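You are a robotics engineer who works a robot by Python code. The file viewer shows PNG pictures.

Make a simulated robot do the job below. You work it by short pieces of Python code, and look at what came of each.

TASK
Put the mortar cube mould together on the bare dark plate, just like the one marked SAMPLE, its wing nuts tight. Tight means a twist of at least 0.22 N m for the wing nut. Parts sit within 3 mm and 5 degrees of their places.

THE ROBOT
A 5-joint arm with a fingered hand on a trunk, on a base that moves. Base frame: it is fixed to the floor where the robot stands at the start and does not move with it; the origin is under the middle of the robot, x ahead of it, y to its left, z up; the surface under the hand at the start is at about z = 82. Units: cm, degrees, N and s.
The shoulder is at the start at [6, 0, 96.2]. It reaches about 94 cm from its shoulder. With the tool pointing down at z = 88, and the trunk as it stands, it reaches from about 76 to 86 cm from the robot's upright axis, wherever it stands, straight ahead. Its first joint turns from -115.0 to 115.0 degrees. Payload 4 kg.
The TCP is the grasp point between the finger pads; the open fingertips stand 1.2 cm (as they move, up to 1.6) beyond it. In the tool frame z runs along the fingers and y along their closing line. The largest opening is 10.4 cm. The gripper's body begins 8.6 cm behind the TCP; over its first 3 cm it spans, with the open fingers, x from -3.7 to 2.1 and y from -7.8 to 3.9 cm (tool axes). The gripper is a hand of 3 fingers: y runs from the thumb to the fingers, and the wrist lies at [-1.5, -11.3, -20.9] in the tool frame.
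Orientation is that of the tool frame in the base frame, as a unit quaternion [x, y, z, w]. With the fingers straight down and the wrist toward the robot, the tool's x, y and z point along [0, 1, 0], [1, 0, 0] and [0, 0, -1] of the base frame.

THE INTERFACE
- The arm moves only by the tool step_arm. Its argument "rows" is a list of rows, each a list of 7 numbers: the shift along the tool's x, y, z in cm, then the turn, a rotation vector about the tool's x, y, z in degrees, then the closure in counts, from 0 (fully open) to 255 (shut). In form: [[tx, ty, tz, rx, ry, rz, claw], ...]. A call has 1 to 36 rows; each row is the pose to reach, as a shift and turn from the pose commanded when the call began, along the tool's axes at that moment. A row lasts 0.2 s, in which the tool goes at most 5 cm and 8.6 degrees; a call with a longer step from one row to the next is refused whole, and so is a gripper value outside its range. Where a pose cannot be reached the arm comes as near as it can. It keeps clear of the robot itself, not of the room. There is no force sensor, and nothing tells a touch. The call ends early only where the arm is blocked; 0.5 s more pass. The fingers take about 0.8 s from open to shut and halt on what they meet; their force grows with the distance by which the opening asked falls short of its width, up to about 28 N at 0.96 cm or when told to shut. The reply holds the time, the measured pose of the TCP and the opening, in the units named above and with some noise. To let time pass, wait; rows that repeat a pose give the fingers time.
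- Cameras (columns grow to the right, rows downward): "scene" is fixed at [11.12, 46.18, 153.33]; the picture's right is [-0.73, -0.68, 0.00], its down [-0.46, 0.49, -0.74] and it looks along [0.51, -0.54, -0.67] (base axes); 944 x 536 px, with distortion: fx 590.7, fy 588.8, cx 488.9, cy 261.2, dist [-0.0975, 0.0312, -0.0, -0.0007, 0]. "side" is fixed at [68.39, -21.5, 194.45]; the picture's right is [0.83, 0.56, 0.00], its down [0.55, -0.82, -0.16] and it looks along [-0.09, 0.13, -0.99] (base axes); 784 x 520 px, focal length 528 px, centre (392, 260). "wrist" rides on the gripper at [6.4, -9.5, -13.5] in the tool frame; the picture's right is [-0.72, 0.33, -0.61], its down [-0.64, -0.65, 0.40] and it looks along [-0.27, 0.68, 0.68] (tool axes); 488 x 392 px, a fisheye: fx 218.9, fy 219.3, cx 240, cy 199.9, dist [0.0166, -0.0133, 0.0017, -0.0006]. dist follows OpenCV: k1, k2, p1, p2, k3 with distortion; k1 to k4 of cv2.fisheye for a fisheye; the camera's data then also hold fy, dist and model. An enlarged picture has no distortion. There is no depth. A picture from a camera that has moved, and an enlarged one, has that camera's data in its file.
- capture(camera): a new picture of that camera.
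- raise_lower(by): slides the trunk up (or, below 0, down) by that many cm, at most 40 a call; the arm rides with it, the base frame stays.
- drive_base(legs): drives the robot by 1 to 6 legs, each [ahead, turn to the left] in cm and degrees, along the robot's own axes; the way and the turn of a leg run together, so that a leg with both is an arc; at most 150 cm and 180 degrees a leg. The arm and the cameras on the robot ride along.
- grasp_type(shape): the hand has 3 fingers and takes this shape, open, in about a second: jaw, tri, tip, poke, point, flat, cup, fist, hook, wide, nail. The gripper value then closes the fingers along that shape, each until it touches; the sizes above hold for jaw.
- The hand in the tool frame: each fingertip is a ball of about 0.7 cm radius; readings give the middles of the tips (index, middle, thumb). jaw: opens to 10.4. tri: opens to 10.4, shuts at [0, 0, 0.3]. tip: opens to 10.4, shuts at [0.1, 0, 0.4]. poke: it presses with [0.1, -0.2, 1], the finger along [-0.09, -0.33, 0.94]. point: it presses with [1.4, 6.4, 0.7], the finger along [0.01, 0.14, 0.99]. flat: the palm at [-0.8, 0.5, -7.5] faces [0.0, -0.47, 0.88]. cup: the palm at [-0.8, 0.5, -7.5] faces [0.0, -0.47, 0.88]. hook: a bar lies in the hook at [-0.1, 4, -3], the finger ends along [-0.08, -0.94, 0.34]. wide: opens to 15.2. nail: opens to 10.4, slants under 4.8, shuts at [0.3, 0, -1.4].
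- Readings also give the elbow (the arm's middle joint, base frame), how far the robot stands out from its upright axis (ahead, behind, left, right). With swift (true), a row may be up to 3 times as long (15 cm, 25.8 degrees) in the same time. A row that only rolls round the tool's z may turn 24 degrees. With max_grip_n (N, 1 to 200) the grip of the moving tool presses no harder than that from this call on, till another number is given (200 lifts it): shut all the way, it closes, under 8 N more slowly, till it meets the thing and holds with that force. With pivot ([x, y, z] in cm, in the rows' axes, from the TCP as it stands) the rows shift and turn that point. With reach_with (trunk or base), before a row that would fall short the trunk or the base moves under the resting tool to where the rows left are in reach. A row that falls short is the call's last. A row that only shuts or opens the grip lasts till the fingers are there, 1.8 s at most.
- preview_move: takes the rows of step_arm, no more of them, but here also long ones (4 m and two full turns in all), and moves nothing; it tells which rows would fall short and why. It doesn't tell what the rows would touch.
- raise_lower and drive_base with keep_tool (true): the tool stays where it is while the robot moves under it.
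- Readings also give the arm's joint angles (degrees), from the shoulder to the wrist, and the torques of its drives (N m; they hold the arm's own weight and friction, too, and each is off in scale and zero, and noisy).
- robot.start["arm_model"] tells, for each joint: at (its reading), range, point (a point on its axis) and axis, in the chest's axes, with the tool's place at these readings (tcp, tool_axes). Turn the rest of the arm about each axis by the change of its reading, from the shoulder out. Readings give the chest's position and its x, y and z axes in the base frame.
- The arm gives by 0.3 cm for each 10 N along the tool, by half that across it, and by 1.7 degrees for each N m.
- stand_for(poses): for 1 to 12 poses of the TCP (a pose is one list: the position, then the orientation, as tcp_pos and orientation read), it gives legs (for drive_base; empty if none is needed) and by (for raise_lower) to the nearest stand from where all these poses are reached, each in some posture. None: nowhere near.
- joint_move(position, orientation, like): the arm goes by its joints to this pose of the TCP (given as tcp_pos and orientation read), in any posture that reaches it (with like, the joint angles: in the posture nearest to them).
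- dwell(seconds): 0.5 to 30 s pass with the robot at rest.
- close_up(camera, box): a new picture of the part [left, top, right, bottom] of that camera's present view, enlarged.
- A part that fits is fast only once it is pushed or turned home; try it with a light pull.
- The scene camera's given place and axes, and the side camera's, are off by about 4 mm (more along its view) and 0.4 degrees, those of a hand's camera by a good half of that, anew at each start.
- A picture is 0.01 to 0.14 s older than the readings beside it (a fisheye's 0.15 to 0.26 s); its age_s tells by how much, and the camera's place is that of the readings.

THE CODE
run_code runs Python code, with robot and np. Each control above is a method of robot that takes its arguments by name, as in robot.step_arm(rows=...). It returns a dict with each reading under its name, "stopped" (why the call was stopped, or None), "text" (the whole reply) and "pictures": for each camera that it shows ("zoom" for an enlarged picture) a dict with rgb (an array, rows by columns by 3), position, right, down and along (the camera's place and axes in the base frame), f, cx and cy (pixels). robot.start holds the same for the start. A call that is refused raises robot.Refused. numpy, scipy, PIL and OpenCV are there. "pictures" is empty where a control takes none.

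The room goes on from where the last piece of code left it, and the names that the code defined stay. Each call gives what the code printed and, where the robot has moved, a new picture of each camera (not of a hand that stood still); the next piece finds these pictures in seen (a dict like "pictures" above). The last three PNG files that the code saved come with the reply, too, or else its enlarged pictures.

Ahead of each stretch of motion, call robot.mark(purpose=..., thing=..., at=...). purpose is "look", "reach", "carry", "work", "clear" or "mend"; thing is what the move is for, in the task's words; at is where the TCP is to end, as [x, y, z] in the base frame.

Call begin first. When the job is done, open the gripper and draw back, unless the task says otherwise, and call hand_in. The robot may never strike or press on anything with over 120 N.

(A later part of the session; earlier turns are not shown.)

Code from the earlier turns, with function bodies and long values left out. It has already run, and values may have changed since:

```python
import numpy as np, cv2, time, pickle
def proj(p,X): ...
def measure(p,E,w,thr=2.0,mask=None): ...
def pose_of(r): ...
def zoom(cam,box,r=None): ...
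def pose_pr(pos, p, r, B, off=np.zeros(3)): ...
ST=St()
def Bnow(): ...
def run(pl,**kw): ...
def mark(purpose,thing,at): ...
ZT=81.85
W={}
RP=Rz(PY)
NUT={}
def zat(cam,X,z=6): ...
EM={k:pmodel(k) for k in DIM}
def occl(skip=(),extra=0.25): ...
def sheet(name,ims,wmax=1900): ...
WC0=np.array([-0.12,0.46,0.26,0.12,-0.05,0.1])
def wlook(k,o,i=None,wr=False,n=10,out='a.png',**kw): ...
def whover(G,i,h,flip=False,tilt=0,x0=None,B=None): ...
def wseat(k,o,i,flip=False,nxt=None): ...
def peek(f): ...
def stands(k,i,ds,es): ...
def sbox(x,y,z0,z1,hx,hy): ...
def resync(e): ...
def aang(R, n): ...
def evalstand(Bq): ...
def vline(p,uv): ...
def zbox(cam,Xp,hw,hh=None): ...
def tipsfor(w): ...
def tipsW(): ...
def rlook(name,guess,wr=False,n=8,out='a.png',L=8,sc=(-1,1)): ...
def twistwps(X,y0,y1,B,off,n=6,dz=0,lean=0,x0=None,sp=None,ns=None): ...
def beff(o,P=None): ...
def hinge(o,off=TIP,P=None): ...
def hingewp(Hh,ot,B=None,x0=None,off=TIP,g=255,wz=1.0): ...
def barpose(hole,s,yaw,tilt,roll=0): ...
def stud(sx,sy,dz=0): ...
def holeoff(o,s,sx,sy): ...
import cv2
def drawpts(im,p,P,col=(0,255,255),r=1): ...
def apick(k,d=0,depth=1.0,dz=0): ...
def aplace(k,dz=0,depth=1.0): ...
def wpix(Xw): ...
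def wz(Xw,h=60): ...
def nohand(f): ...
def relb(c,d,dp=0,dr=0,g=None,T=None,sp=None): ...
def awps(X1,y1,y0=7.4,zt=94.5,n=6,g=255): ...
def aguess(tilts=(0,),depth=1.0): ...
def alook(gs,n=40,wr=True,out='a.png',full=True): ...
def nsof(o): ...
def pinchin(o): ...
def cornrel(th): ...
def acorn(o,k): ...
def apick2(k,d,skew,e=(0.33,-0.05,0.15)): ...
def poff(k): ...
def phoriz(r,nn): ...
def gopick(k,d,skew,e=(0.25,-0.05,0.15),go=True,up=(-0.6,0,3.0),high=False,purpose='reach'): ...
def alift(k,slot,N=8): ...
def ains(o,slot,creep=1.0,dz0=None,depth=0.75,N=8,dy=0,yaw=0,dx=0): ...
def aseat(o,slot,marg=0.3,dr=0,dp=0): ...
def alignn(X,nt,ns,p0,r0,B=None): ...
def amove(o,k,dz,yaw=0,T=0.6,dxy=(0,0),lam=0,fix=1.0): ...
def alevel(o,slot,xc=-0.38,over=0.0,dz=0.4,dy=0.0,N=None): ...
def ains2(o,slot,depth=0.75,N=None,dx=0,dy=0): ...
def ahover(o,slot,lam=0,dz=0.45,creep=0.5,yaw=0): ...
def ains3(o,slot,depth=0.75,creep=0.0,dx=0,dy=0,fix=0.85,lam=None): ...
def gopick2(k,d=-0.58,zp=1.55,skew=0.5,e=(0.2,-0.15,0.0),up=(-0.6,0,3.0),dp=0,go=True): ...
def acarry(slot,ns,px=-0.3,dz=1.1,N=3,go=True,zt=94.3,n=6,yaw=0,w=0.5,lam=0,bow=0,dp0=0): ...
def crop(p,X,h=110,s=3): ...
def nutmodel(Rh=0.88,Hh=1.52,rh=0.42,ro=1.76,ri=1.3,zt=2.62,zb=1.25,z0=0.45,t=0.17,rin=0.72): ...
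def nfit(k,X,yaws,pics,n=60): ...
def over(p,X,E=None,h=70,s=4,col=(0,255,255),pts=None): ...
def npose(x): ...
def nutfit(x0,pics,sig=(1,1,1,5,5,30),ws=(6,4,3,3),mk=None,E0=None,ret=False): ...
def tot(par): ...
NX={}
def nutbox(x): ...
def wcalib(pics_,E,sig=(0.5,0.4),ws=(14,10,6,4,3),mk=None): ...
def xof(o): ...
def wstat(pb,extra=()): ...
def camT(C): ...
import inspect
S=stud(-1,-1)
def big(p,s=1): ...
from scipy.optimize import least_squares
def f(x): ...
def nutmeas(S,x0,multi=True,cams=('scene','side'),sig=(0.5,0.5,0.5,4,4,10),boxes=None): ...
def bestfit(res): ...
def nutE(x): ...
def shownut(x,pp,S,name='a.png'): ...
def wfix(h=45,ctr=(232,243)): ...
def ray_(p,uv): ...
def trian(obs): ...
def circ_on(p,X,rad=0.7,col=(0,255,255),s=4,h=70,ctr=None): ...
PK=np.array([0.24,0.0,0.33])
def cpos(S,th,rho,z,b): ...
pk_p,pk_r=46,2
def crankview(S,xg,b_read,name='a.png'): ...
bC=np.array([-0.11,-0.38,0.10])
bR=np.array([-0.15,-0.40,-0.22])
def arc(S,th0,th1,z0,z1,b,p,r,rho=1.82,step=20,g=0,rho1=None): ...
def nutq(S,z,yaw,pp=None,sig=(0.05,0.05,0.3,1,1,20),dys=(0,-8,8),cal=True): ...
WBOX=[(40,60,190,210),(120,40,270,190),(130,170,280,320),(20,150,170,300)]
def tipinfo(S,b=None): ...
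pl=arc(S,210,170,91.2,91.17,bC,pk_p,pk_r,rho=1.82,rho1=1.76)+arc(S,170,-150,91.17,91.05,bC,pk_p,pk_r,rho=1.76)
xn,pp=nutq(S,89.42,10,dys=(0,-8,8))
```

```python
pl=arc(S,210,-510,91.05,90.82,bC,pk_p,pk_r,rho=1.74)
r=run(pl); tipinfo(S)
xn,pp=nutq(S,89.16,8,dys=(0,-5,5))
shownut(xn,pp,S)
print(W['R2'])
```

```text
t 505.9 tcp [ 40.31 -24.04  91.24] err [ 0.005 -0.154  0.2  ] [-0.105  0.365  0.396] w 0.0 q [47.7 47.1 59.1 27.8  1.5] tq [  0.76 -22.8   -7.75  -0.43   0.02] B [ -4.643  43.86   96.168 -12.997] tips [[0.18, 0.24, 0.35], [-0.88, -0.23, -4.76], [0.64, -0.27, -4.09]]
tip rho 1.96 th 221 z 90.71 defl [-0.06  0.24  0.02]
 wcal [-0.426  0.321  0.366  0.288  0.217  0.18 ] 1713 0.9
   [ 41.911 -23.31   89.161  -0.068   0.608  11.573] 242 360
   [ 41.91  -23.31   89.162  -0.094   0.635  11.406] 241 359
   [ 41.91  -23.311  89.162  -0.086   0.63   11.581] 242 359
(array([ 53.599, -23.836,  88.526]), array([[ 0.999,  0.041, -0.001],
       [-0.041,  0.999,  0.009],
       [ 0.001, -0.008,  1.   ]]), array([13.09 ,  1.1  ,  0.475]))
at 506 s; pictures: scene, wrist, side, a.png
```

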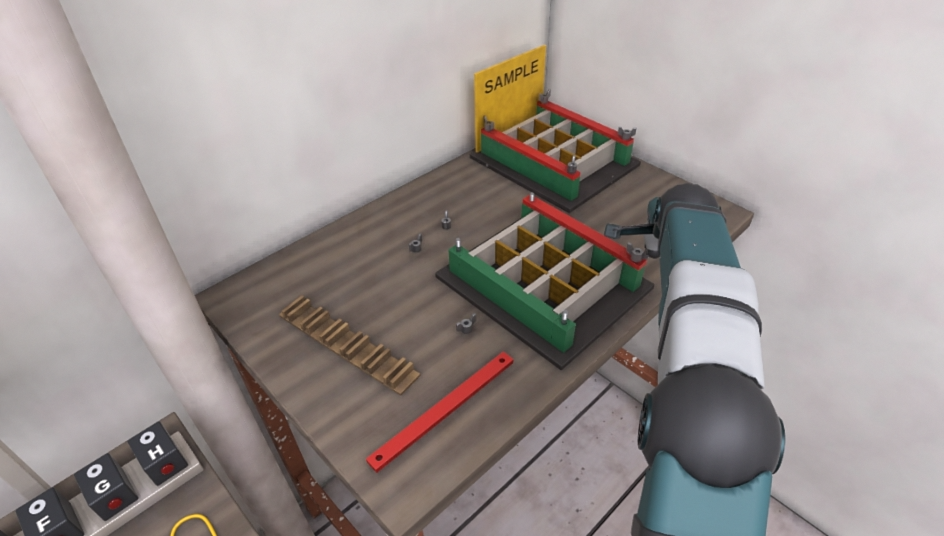

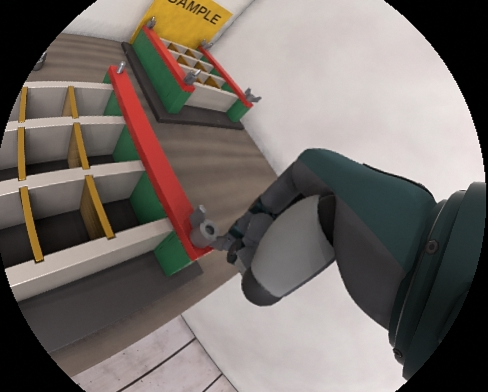

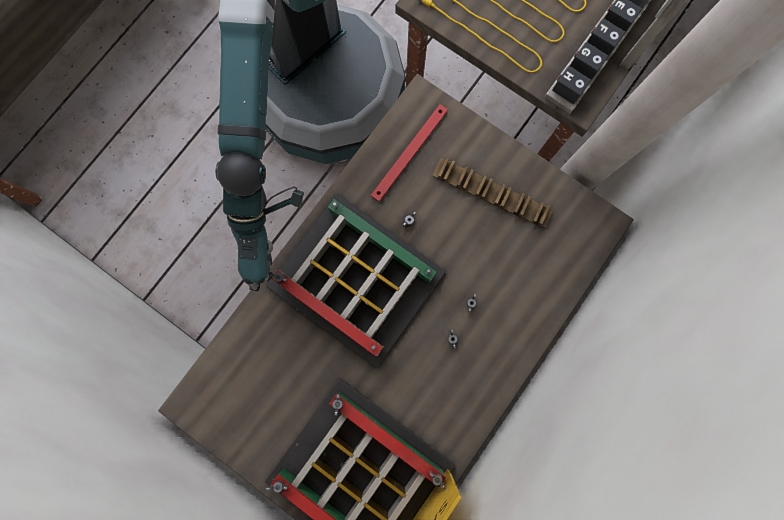

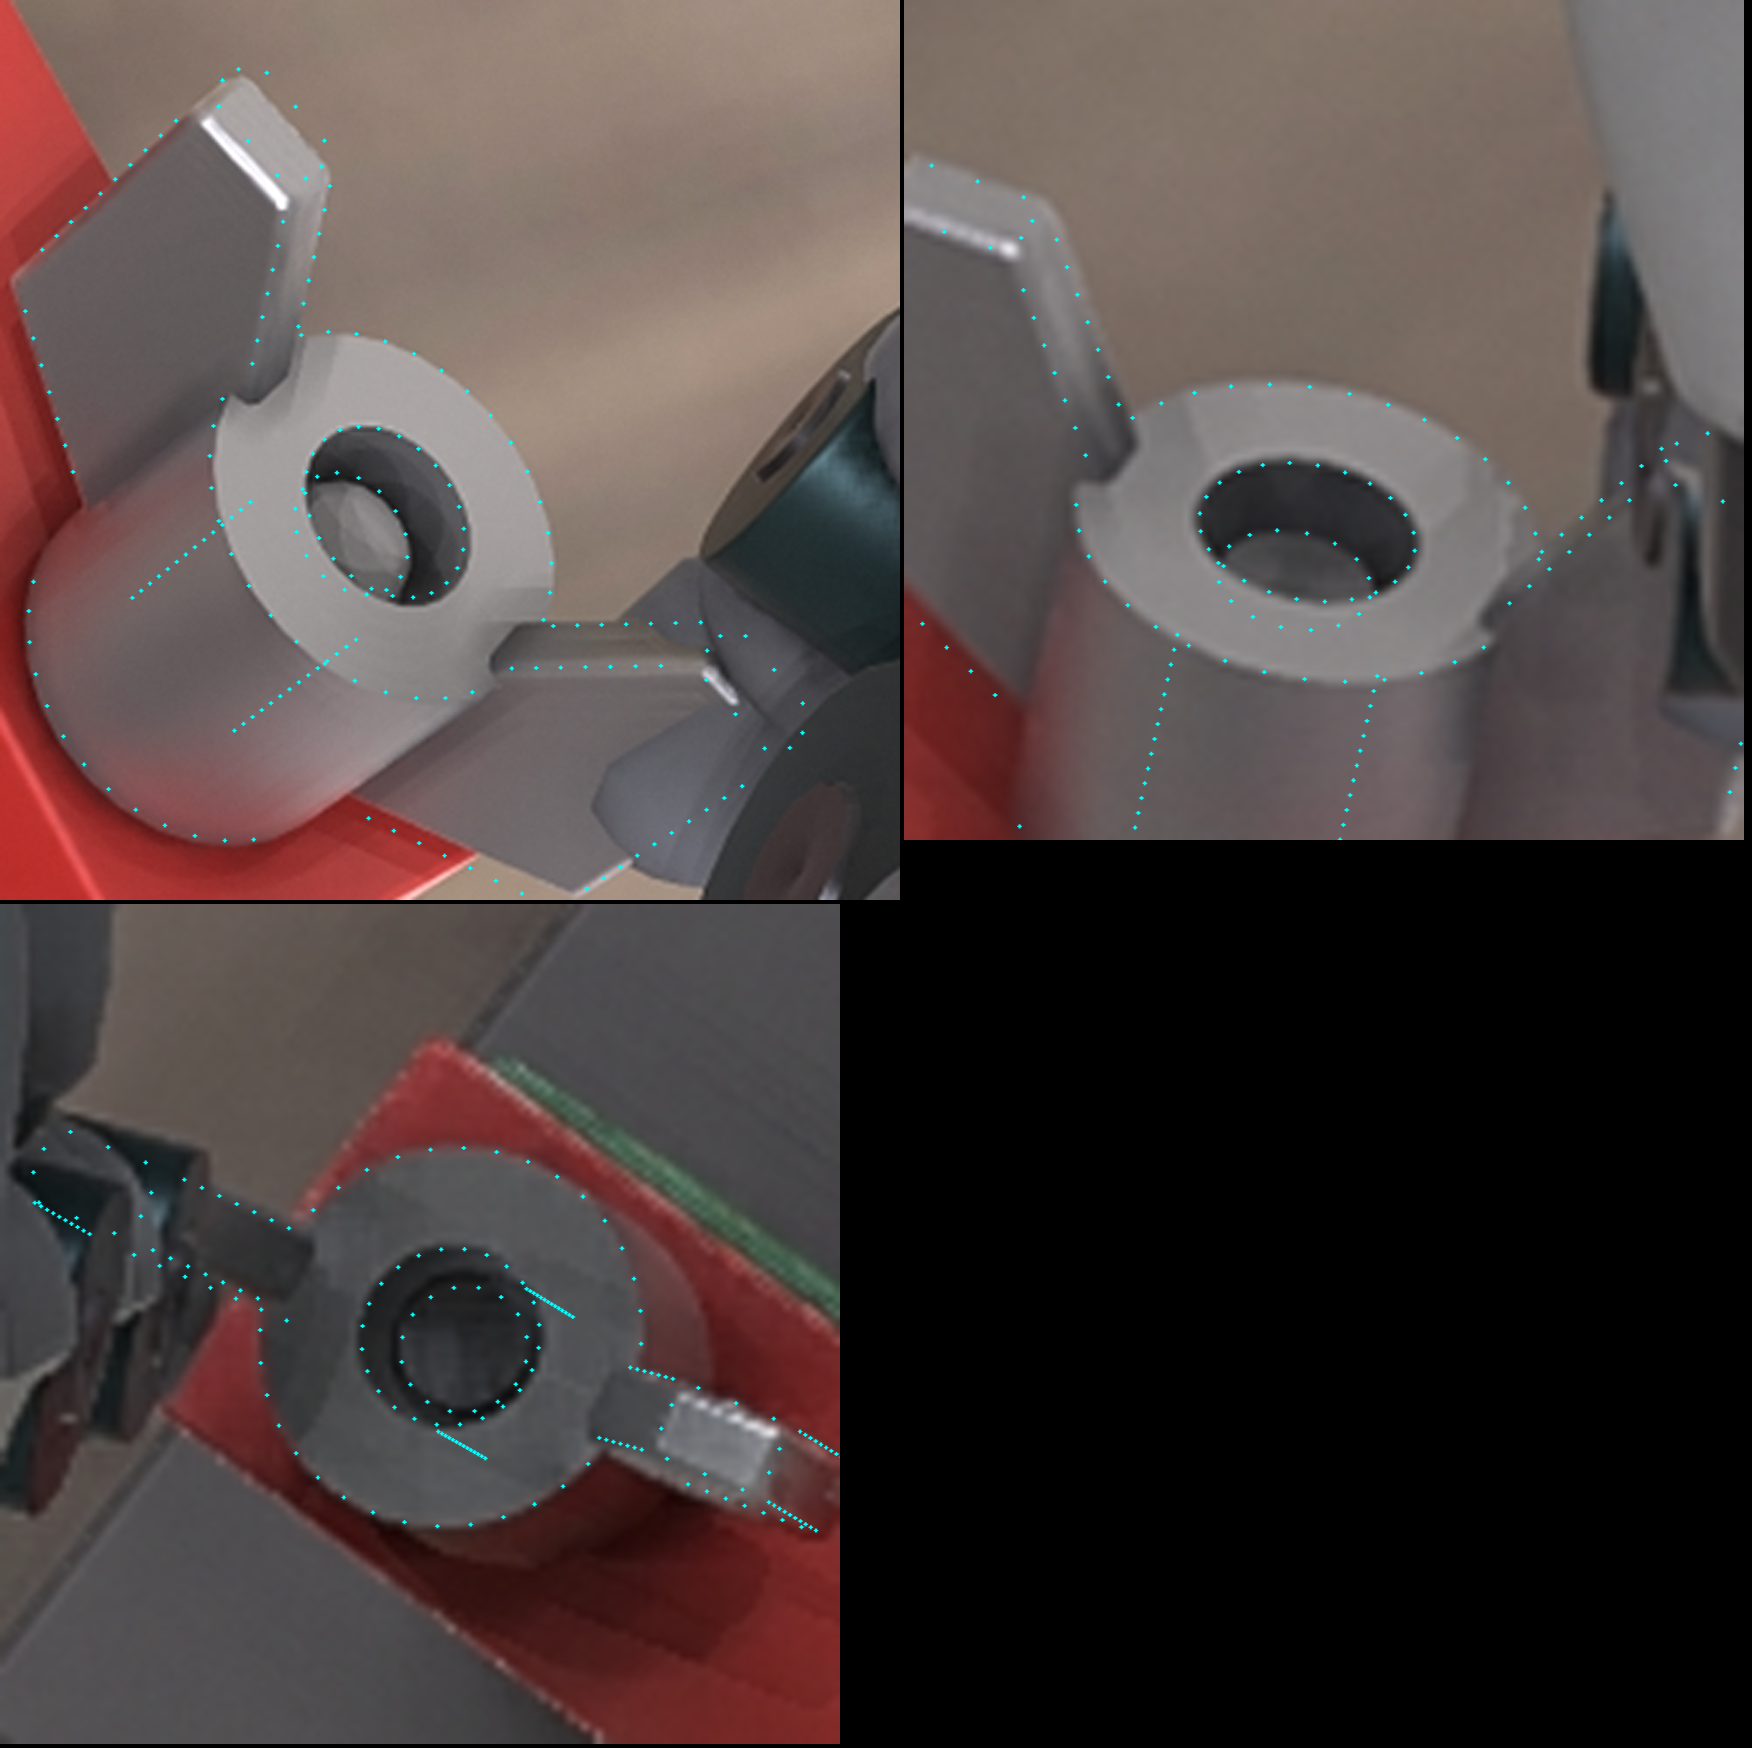

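```python
pw=zoom('wrist',(185,200,265,280),ST.last)
T=tipsW()[0]+bR
i1=circ_on(pw,T,h=244,s=2,ctr=None)
big(pw,2).save('a.png')
ps=zat('scene',S+[0,0,0.3]); pd=zat('side',S+[0,0,0.3])
sheet('b.png',[circ_on(pw,T,h=150,s=3),circ_on(ps,T,h=70,s=6),circ_on(pd,T,h=70,s=6)])
print(pw['age_s'])
```

```text
0.232
at 506 s; pictures: a.png, b.png
```

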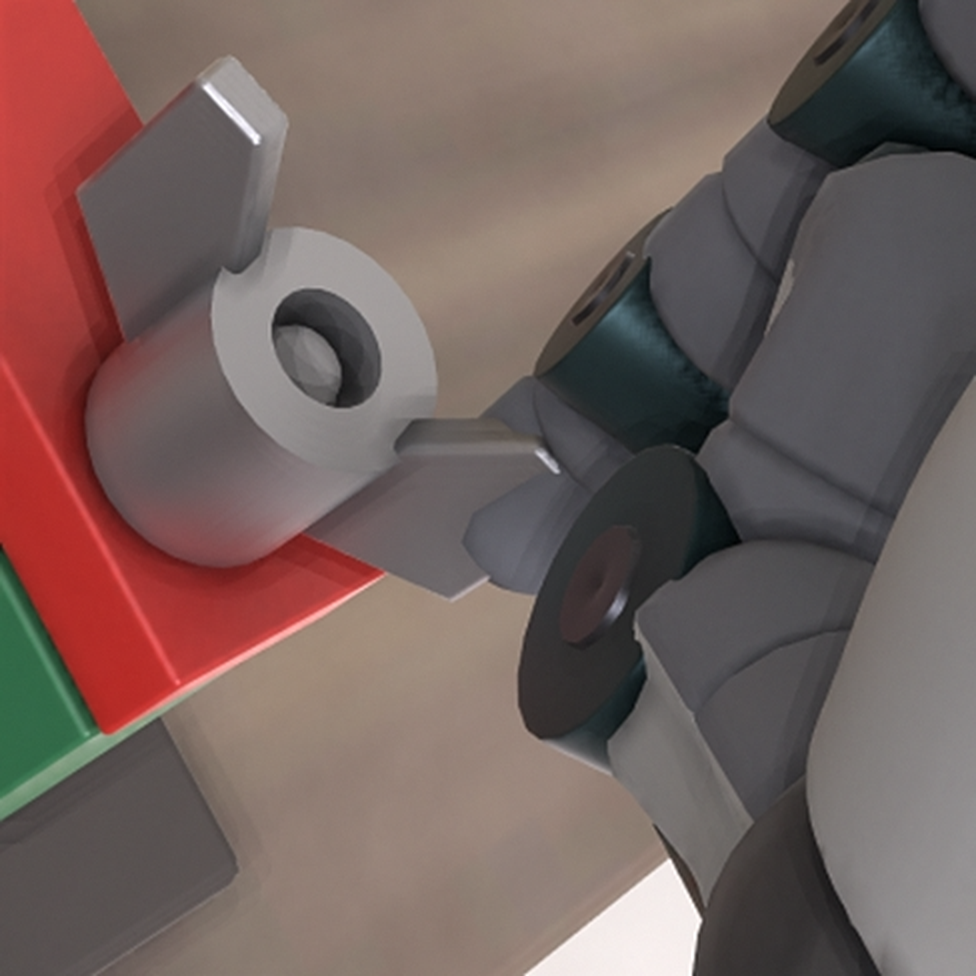

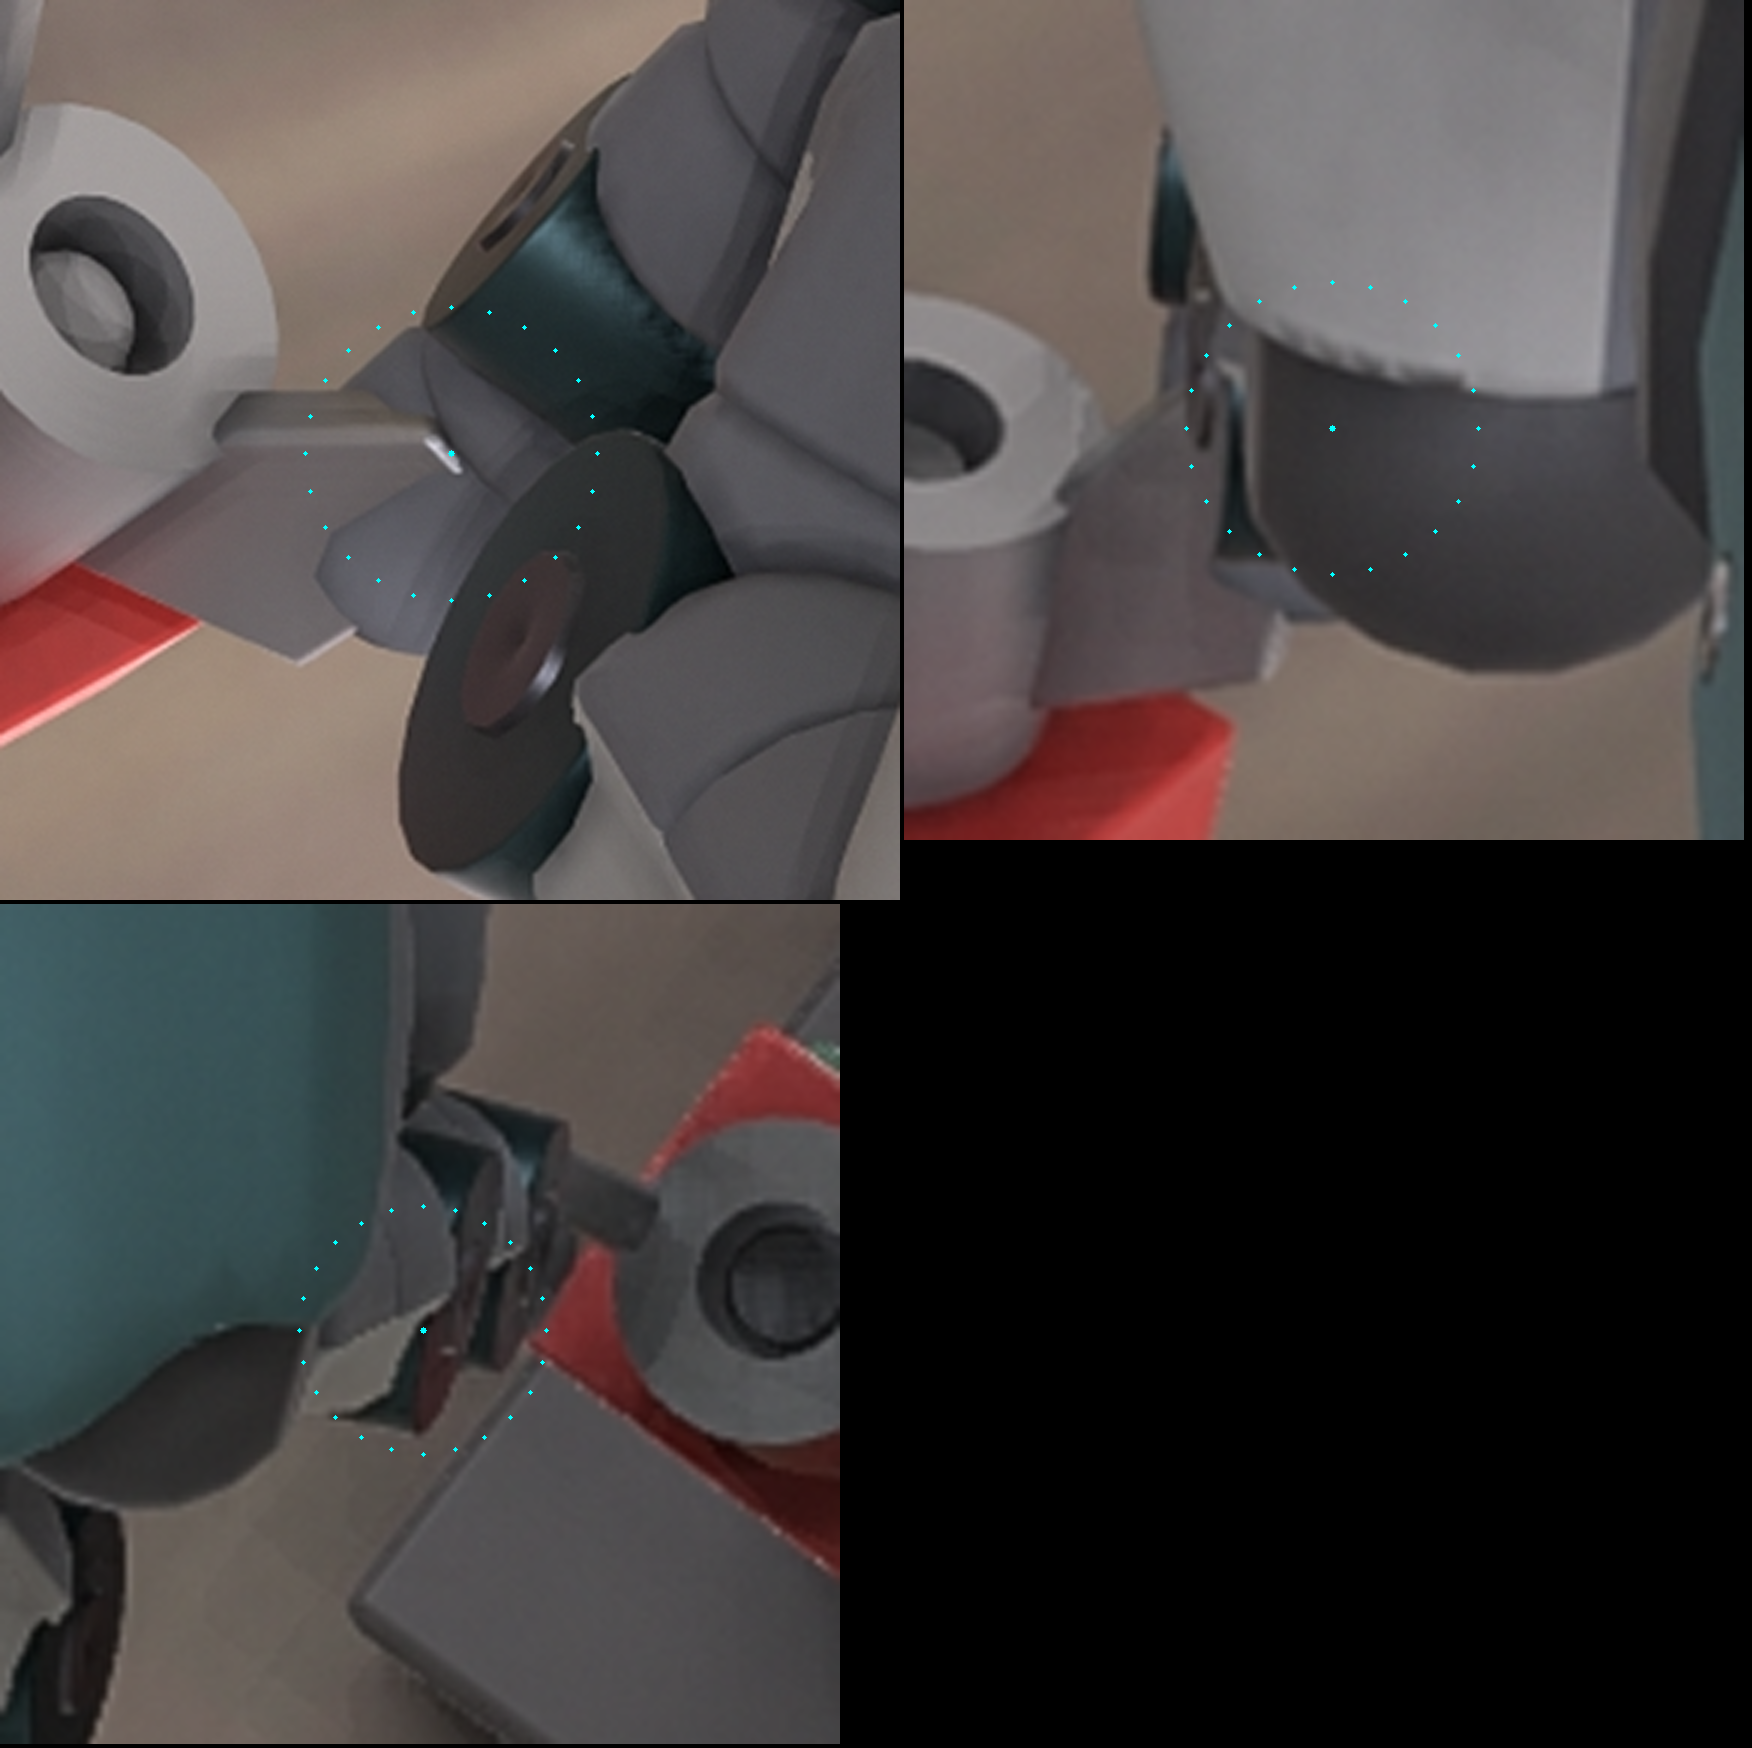

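```python
print(NX, ZT)
for k in W:
    if k.startswith('sm_'): print(k,np.round(W[k][0],3),np.round(W[k][2],2))
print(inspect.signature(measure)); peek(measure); print(EM['N'].shape, EM['N'][:2])
print(NUT)
```

```text
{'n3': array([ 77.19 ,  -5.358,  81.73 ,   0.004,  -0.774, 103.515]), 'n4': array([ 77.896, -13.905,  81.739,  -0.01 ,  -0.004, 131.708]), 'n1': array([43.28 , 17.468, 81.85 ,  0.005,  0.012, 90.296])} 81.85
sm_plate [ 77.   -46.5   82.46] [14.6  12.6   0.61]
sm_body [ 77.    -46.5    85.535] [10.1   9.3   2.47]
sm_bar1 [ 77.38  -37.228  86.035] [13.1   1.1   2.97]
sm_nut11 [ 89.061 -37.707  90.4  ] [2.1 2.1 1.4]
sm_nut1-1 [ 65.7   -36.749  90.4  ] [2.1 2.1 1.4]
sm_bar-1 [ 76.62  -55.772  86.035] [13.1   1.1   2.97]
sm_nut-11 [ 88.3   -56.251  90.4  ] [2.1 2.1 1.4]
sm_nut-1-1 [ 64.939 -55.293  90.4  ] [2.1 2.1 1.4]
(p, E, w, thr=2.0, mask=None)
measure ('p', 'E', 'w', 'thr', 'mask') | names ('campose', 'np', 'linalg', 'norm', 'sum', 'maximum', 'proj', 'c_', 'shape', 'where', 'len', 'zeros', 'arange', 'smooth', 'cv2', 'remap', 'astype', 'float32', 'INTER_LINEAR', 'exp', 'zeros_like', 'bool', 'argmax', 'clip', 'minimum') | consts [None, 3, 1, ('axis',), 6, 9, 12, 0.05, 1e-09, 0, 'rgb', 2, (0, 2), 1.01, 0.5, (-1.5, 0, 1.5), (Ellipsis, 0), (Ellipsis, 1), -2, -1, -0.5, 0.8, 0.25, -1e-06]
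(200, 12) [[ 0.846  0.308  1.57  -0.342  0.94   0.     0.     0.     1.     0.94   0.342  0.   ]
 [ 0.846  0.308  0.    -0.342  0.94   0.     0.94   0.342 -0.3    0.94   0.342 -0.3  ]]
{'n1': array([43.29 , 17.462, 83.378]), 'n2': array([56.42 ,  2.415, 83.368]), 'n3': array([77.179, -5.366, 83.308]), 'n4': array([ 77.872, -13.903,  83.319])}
at 506 s; pictures: none, as the robot has not moved
```

```python
def edge_off(p,X,Tn,w=6):
    # returns image points found along the normal, and normals
    uv=proj(p,X); uv2=proj(p,X+0.01*Tn); t=uv2-uv; t/=np.linalg.norm(t,axis=1)[:,None]; n=np.c_[-t[:,1],t[:,0]]
    im=cv2.GaussianBlur(p['rgb'].astype(np.float32),(0,0),0.8)
    s=np.arange(-w,w+0.01,0.25); out=[];st=[]
    for a,tt,nn in zip(uv,t,n):
        pr=0
        for k in(-2,-1,0,1,2):
            q=(a+k*tt)[None]+s[:,None]*nn[None]
            pr=pr+cv2.remap(im,q[:,0].astype(np.float32)[None],q[:,1].astype(np.float32)[None],cv2.INTER_CUBIC)[0]
        g=np.linalg.norm(np.gradient(pr/5,axis=0),axis=1)*4
        i=np.argmax(g); out.append(a+s[i]*nn); st.append(g[i])
    return np.array(out),n,np.array(st)
def circpts(c,r,a0,a1,n=12):
    a=np.radians(np.linspace(a0,a1,n)); return c+r*np.c_[np.cos(a),np.sin(a),0*a],np.c_[-np.sin(a),np.cos(a),0*a]
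def gapmeas(S,xn,sx,sy,pw,pd,ang=(70,150),show=True):
    c=np.array([xn[0],xn[1],xn[2]])
    ex=RP[:,0]; ey=RP[:,1]
    # unknowns: cx,cy,ztop,zbot,rhub, ybar, zbar
    def geo(x):
        G={}
        cc=np.array([x[0],x[1],0])
        G['topW']=(pw,)+circpts(cc+[0,0,x[2]],x[4],ang[0]+170,ang[1]+160)
        G['topW2']=(pw,)+circpts(cc+[0,0,x[2]],x[4],ang[0],ang[1])
        G['botW']=(pw,)+circpts(cc+[0,0,x[3]],x[4],*ang)
        G['topS']=(pd,)+circpts(cc+[0,0,x[2]],x[4],50,140)
        G['topS2']=(pd,)+circpts(cc+[0,0,x[2]],x[4],240,330)
        u=np.linspace(1.8,3.2,10)*(-sx)
        b=np.array([S[0],S[1],x[6]])+x[5]*ey
        for nm,sg in(('n',1),('f',-1)):
            X=b+sg*x[7]*ey+u[:,None]*ex; Tn=np.tile(ex,(len(u),1))
            G['bar'+nm+'W']=(pw,X,Tn); G['bar'+nm+'S']=(pd,X,Tn)
        return G
    x=np.array([c[0],c[1],c[2]+1.57,c[2],0.9,0,89.0,1.1])
    for w in (7,4):
        G=geo(x); O={k:edge_off(*v,w=w if v[0] is pw else w/2) for k,v in G.items()}
        def f(x):
            G=geo(x); r=[]
            for k,v in G.items():
                o,n,st=O[k]; r.append(((proj(v[0],v[1])-o)*n).sum(1)*(1 if v[0] is pw else 2))
            return np.r_[np.concatenate(r),(x[0]-c[0])/0.01,(x[7]-1.1)/0.02]
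        s=least_squares(f,x,loss='cauchy',x_scale=0.05); x=s.x
    G=geo(x)
    for k,v in G.items():
        o,n,st=O[k]; print(k,np.round(((proj(v[0],v[1])-o)*n).sum(1),1))
    print('cx,cy,ztop,zbot,rhub,ybar,zbar,hw',np.round(x,3),'gap',x[3]-x[6])
    return x
pw=wz(S+RP[:,0]*1.2+[0,0,-0.7],42); pd=zat('side',S)
x=gapmeas(S,xn,-1,-1,pw,pd)
big(pw,2).save('a.png')
```

```text
topW [-0.5 -0.2 -0.2 -0.2  0.   0.1  0.3  0.1  0.1  0.1  0.6  0.6]
topW2 [ 0.8  0.8  1.   0.2  0.5 -0.   0.2 -0.  -0.  -0.1 -0.8 -0.6]
botW [ 0.6  0.4  0.4 -0.2  0.1  0.1  0.1 -0.2 -0.2 -0.5 -0.5 -0.2]
topS [-0.5 -0.2  0.  -1.  -0.7 -0.2 -0.2  0.3  0.   0.3  0.   0.5]
topS2 [ 0.5  0.5 -0.   0.2  0.2 -0.  -0.3 -2.   0.  -0.2 -0.5 -0.2]
barnW [-0.  -0.5 -0.5 -0.5 -0.5 -0.3 -0.3 -0.  -0.  -0.3]
barnS [ 0.5  0.5 -0.  -0.   0.2  0.2 -0.  -0.   0.5  0.7]
barfW [ 1.4  3.9 -1.8 -1.1  1.4  1.2  1.4  0.9  1.2  0.9]
barfS [-0.3 -0.3 -0.3 -0.  -0.3 -0.  -0.  -0.  -0.  -0. ]
cx,cy,ztop,zbot,rhub,ybar,zbar,hw [ 41.911 -23.311  90.733  89.123   0.907  -0.031  89.004   1.114] gap 0.11976284296349604
at 506 s; pictures: a.png
```

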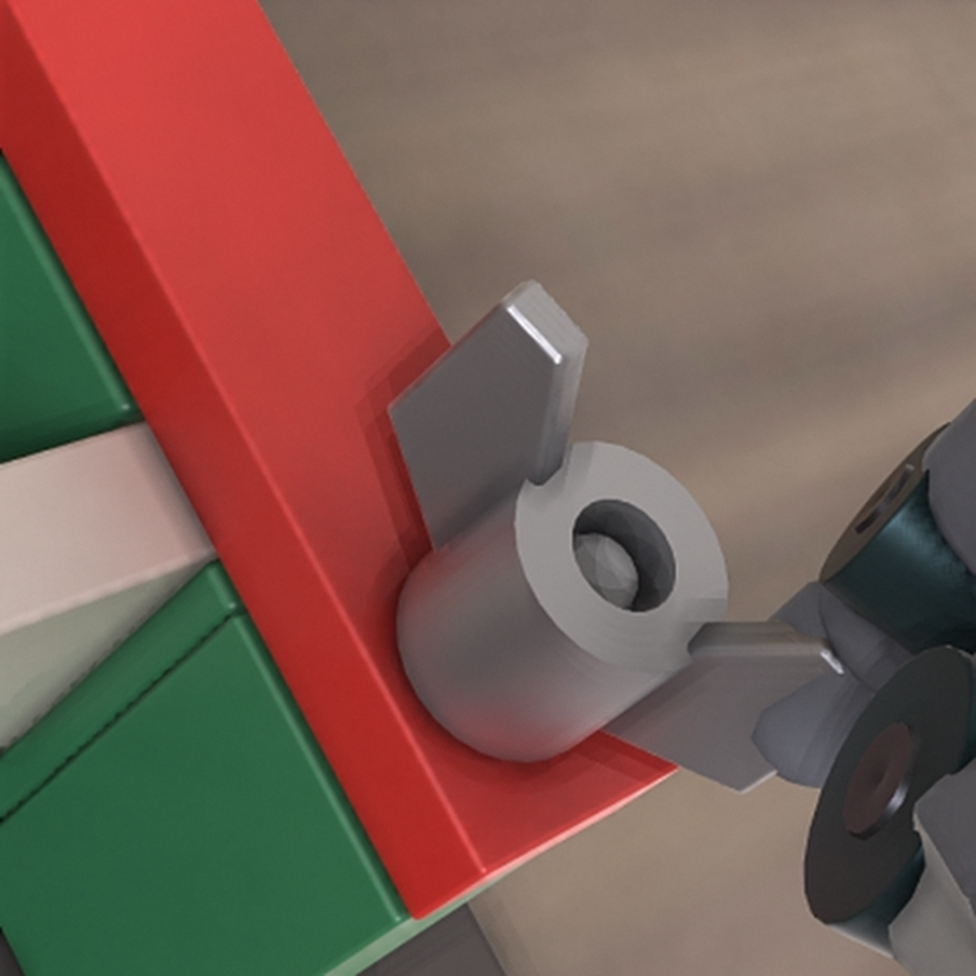

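```python
pl=arc(S,210,-10,90.82,90.8,bC,pk_p,pk_r,rho=1.72)
r=run(pl); tipinfo(S)
xn,pp=nutq(S,89.085,-32,dys=(0,-6,6))
shownut(xn,pp,S)
```

```text
t 508.9 tcp [ 43.5  -23.23  91.37] err [-0.009  0.094  0.35 ] [-0.195  0.391  0.399] w 0.0 q [45.4 50.  54.  30.1  1.4] tq [  1.93 -22.89  -8.33  -1.04   0.03] B [ -4.643  43.86   96.168 -12.996] tips [[0.14, 0.28, 0.38], [-0.88, -0.23, -4.76], [0.64, -0.27, -4.09]]
tip rho 1.78 th 343 z 90.82 defl [-0.1   0.28  0.05]
 wcal [-0.158  0.372  0.333  0.233  0.069  0.119] 1773 0.92
   [ 41.904 -23.324  89.02   -0.091  -0.123 -30.83 ] 17 18
   [ 41.904 -23.324  89.02   -0.085  -0.116 -30.852] 17 18
   [ 41.904 -23.324  89.02   -0.096  -0.135 -30.787] 17 18
at 509 s; pictures: scene, wrist, side, a.png
```

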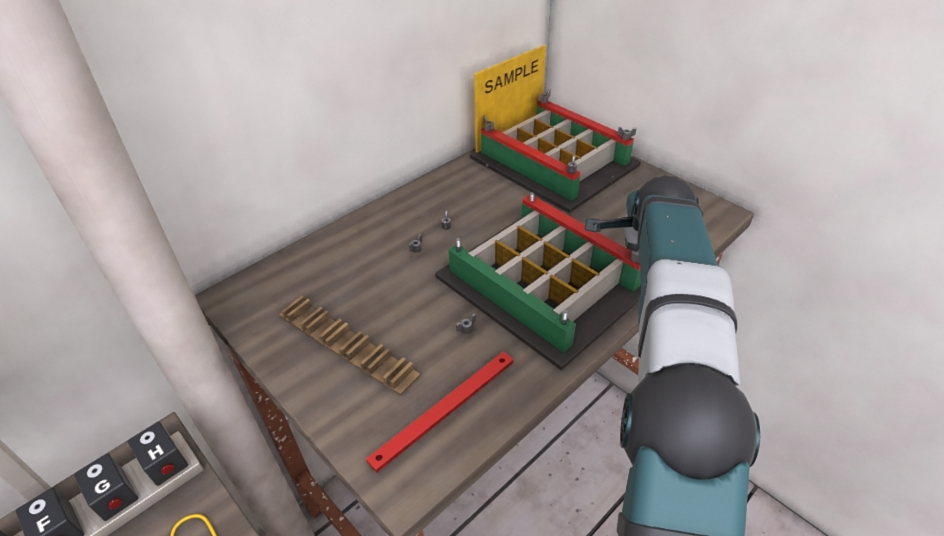

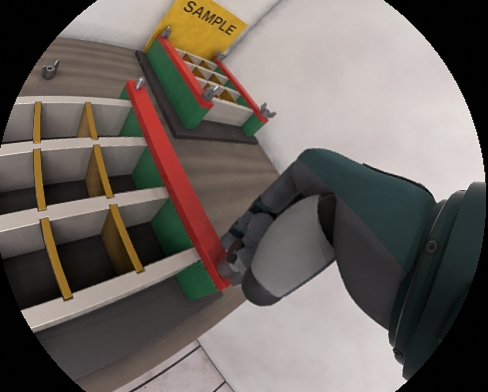

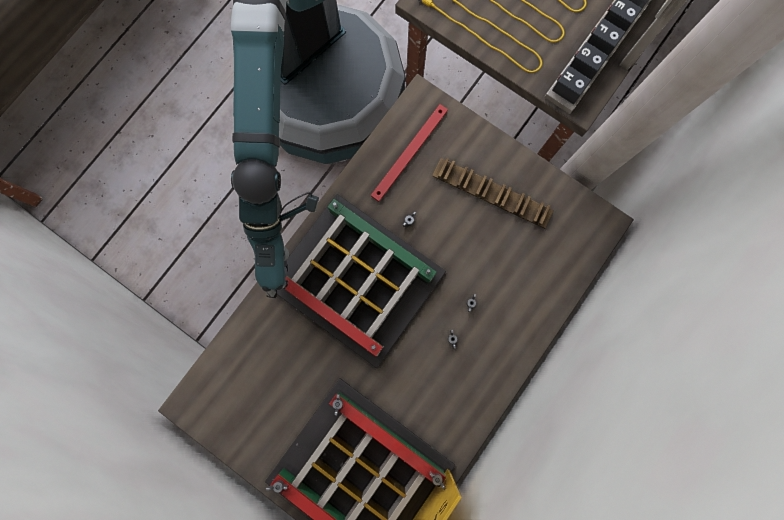

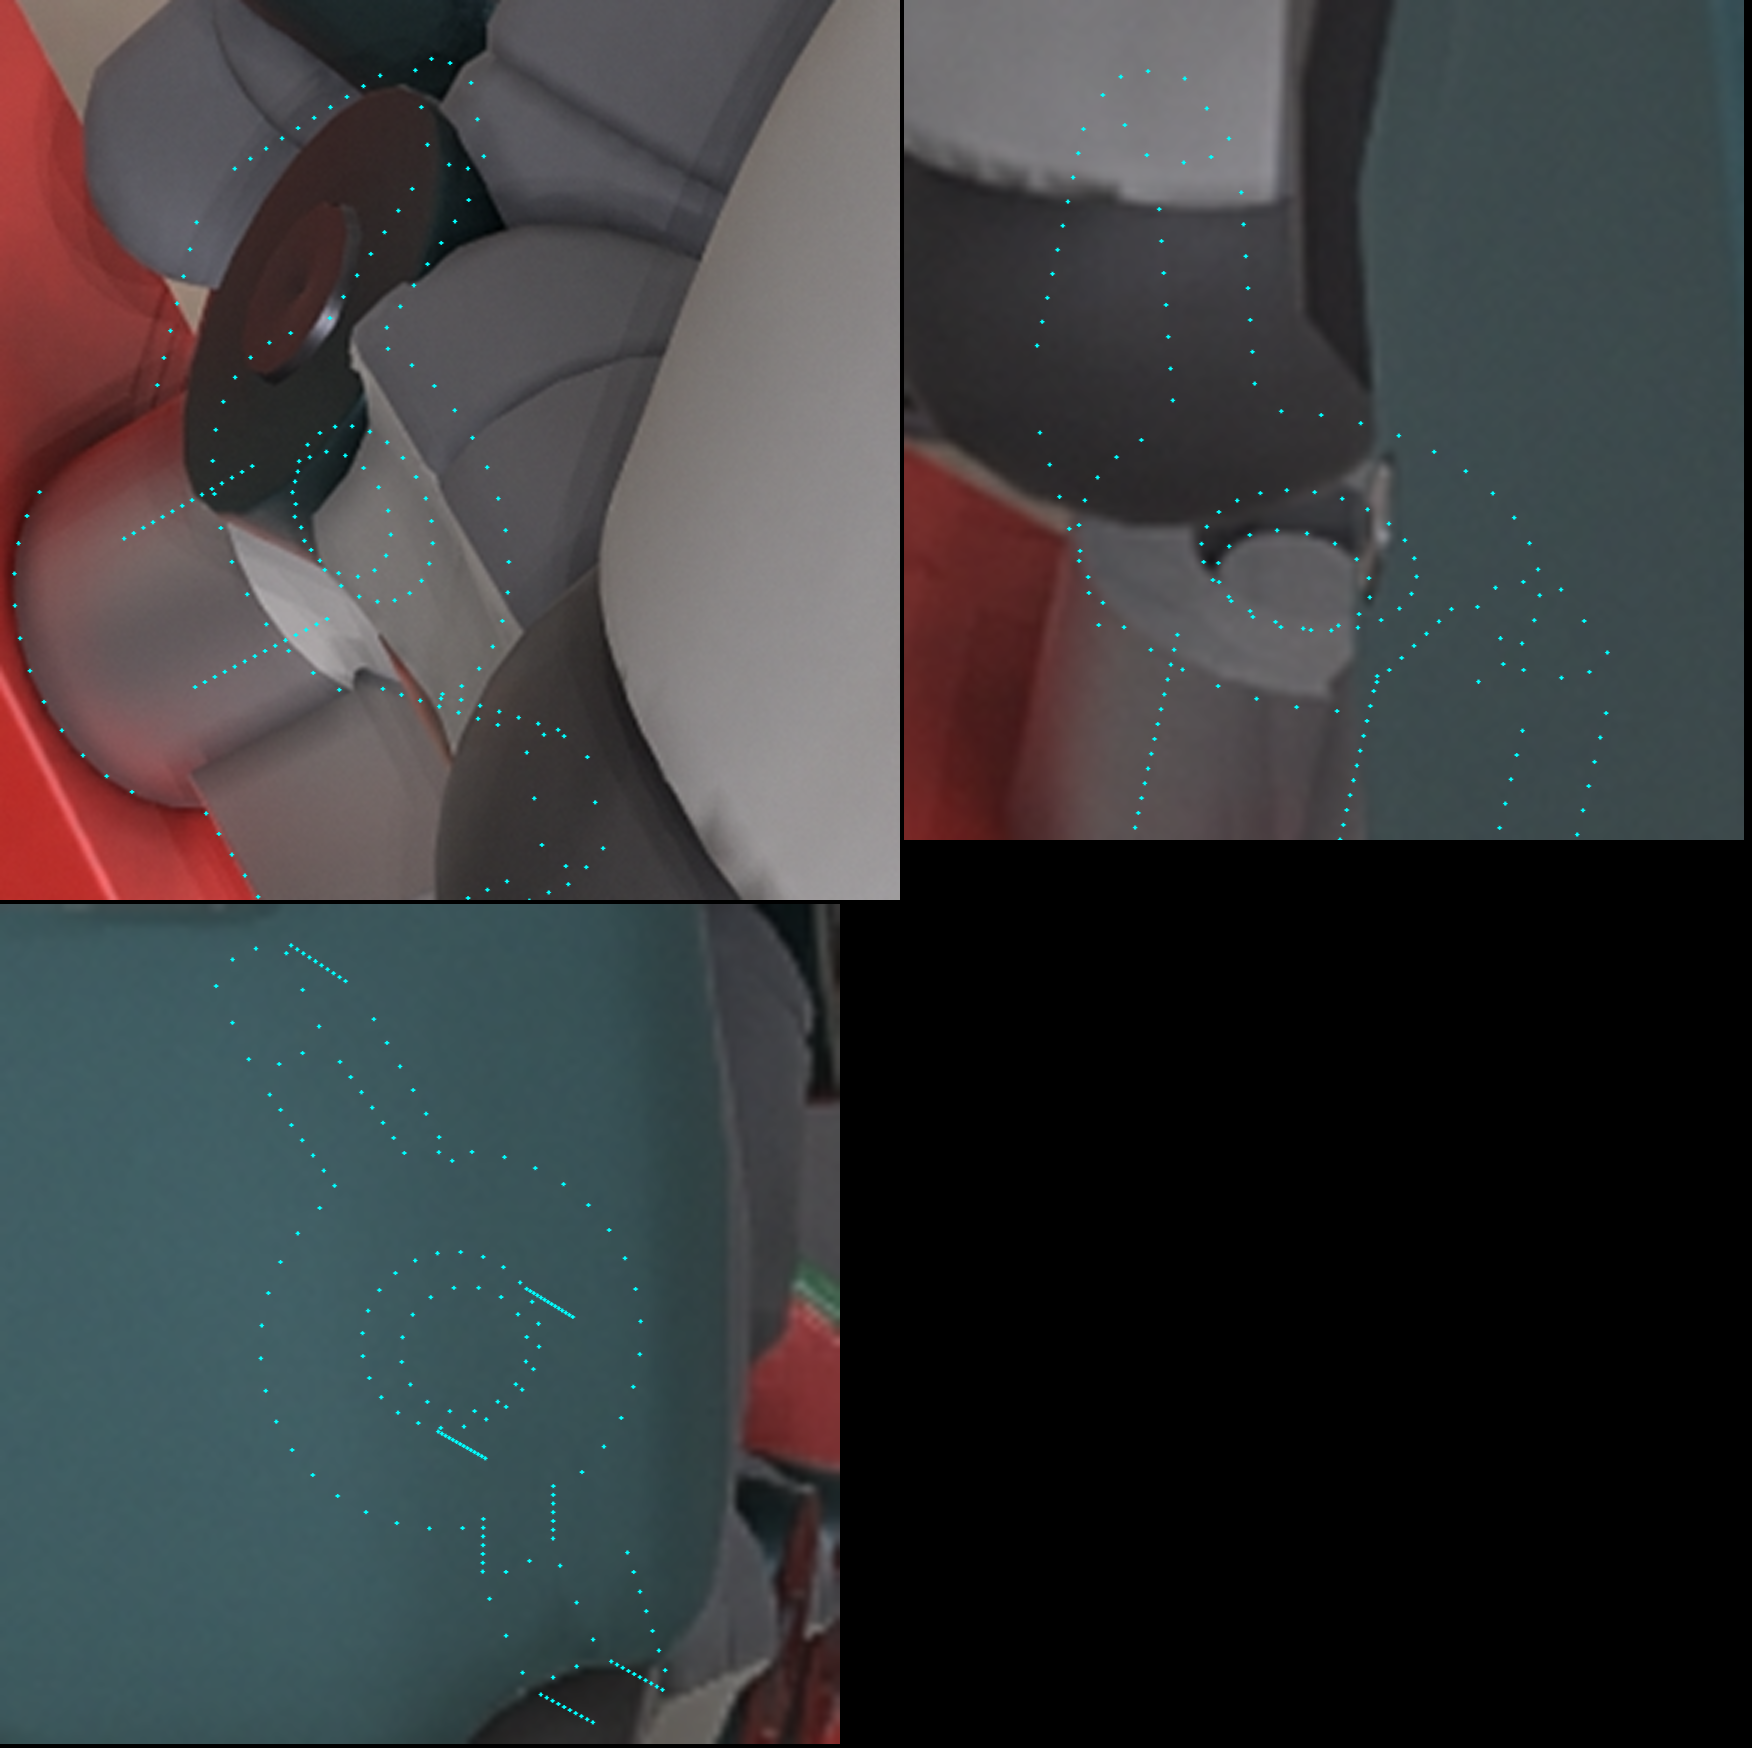

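```python
from scipy.spatial.transform import Rotation as Rot
AM=robot.start['arm_model']; JI=[0,1,3,5,6]
def jac(r,X):
    q=np.array(r['joint angles']); Cp=np.array(r['chest position']); Ca=np.array(r['chest axes']).T
    Rr=np.eye(3); t=np.zeros(3); rows=[]
    for i in JI:
        a=Rr@np.array(AM['axis'][i]); p=Rr@np.array(AM['point'][i])+t
        aw=Ca@a; pw_=Ca@p+Cp
        rows.append(np.cross(aw,(X-pw_)/100))
        Q=Rot.from_rotvec(a/np.linalg.norm(a)*np.radians(q[i]-AM['at'][i])).as_matrix()
        Rr=Q@Rr; t=Q@(t-p)+p
    tcp=Ca@(Rr@np.array(AM['tcp'])+t)+Cp
    return np.array(rows),tcp
SG=np.array([0.6,0.9,0.35,0.12,0.06])
def force(tau0,r=None,S_=None,wing=None):
    r=r or ST.last
    Pm,Rm=pose_of(r); X=Pm+Rm@np.array(r['fingertips'][0])
    J,tcp=jac(r,X); tau=np.array(r['joint torques'])[JI]-tau0
    F=np.linalg.lstsq(J/SG[:,None],tau/SG,rcond=None)[0]
    s='F %s res %s'%(np.round(F,1),np.round(tau-J@F,2))
    if S_ is not None:
        d=X+bR-S_; rho=np.hypot(*d[:2]); e=d[:2]/rho
        Ft=F[0]*e[1]-F[1]*e[0]; Fr=F[:2]@e
        s+=' Ft %.1f Fr %.1f  T~%.3f'%(Ft,Fr,Ft*rho/100)
    print(s); return F
tau0=np.array([0.45,-22.6,-8.45,-0.75,0.08])
print(jac(ST.last,np.zeros(3))[1],ST.last['tcp_pos'])
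force(tau0,S_=S)
pl=arc(S,-10,-40,90.8,90.8,bC,pk_p,pk_r,rho=1.72,step=15)
r=run(pl); tipinfo(S); force(tau0,S_=S)
big(wz(S+[0,0,0.3],40),2).save('a.png')
```

```text
[ 43.554 -23.241  91.337] [43.5, -23.23, 91.37]
F [-0.6 -2.5 -0.6] res [ 0.   -0.69  0.25 -0.03  0.  ] Ft 2.6 Fr 0.1  T~0.046
t 509.8 tcp [ 43.15 -24.02  91.43] err [0.018 0.109 0.41 ] [-0.195  0.465  0.35 ] w 0.0 q [45.9 51.2 51.9 31.   1.4] tq [  2.02 -23.5   -8.43  -1.07   0.  ] B [ -4.643  43.86   96.168 -12.996] tips [[0.14, 0.28, 0.38], [-0.88, -0.23, -4.76], [0.64, -0.27, -4.09]]
tip rho 1.88 th 316 z 90.88 defl [-0.1   0.28  0.05]
F [-1.  -2.4 -0.1] res [-0.11 -0.91  0.32 -0.05 -0.03] Ft 2.4 Fr 0.9  T~0.045
at 510 s; pictures: scene, wrist, side, a.png
```

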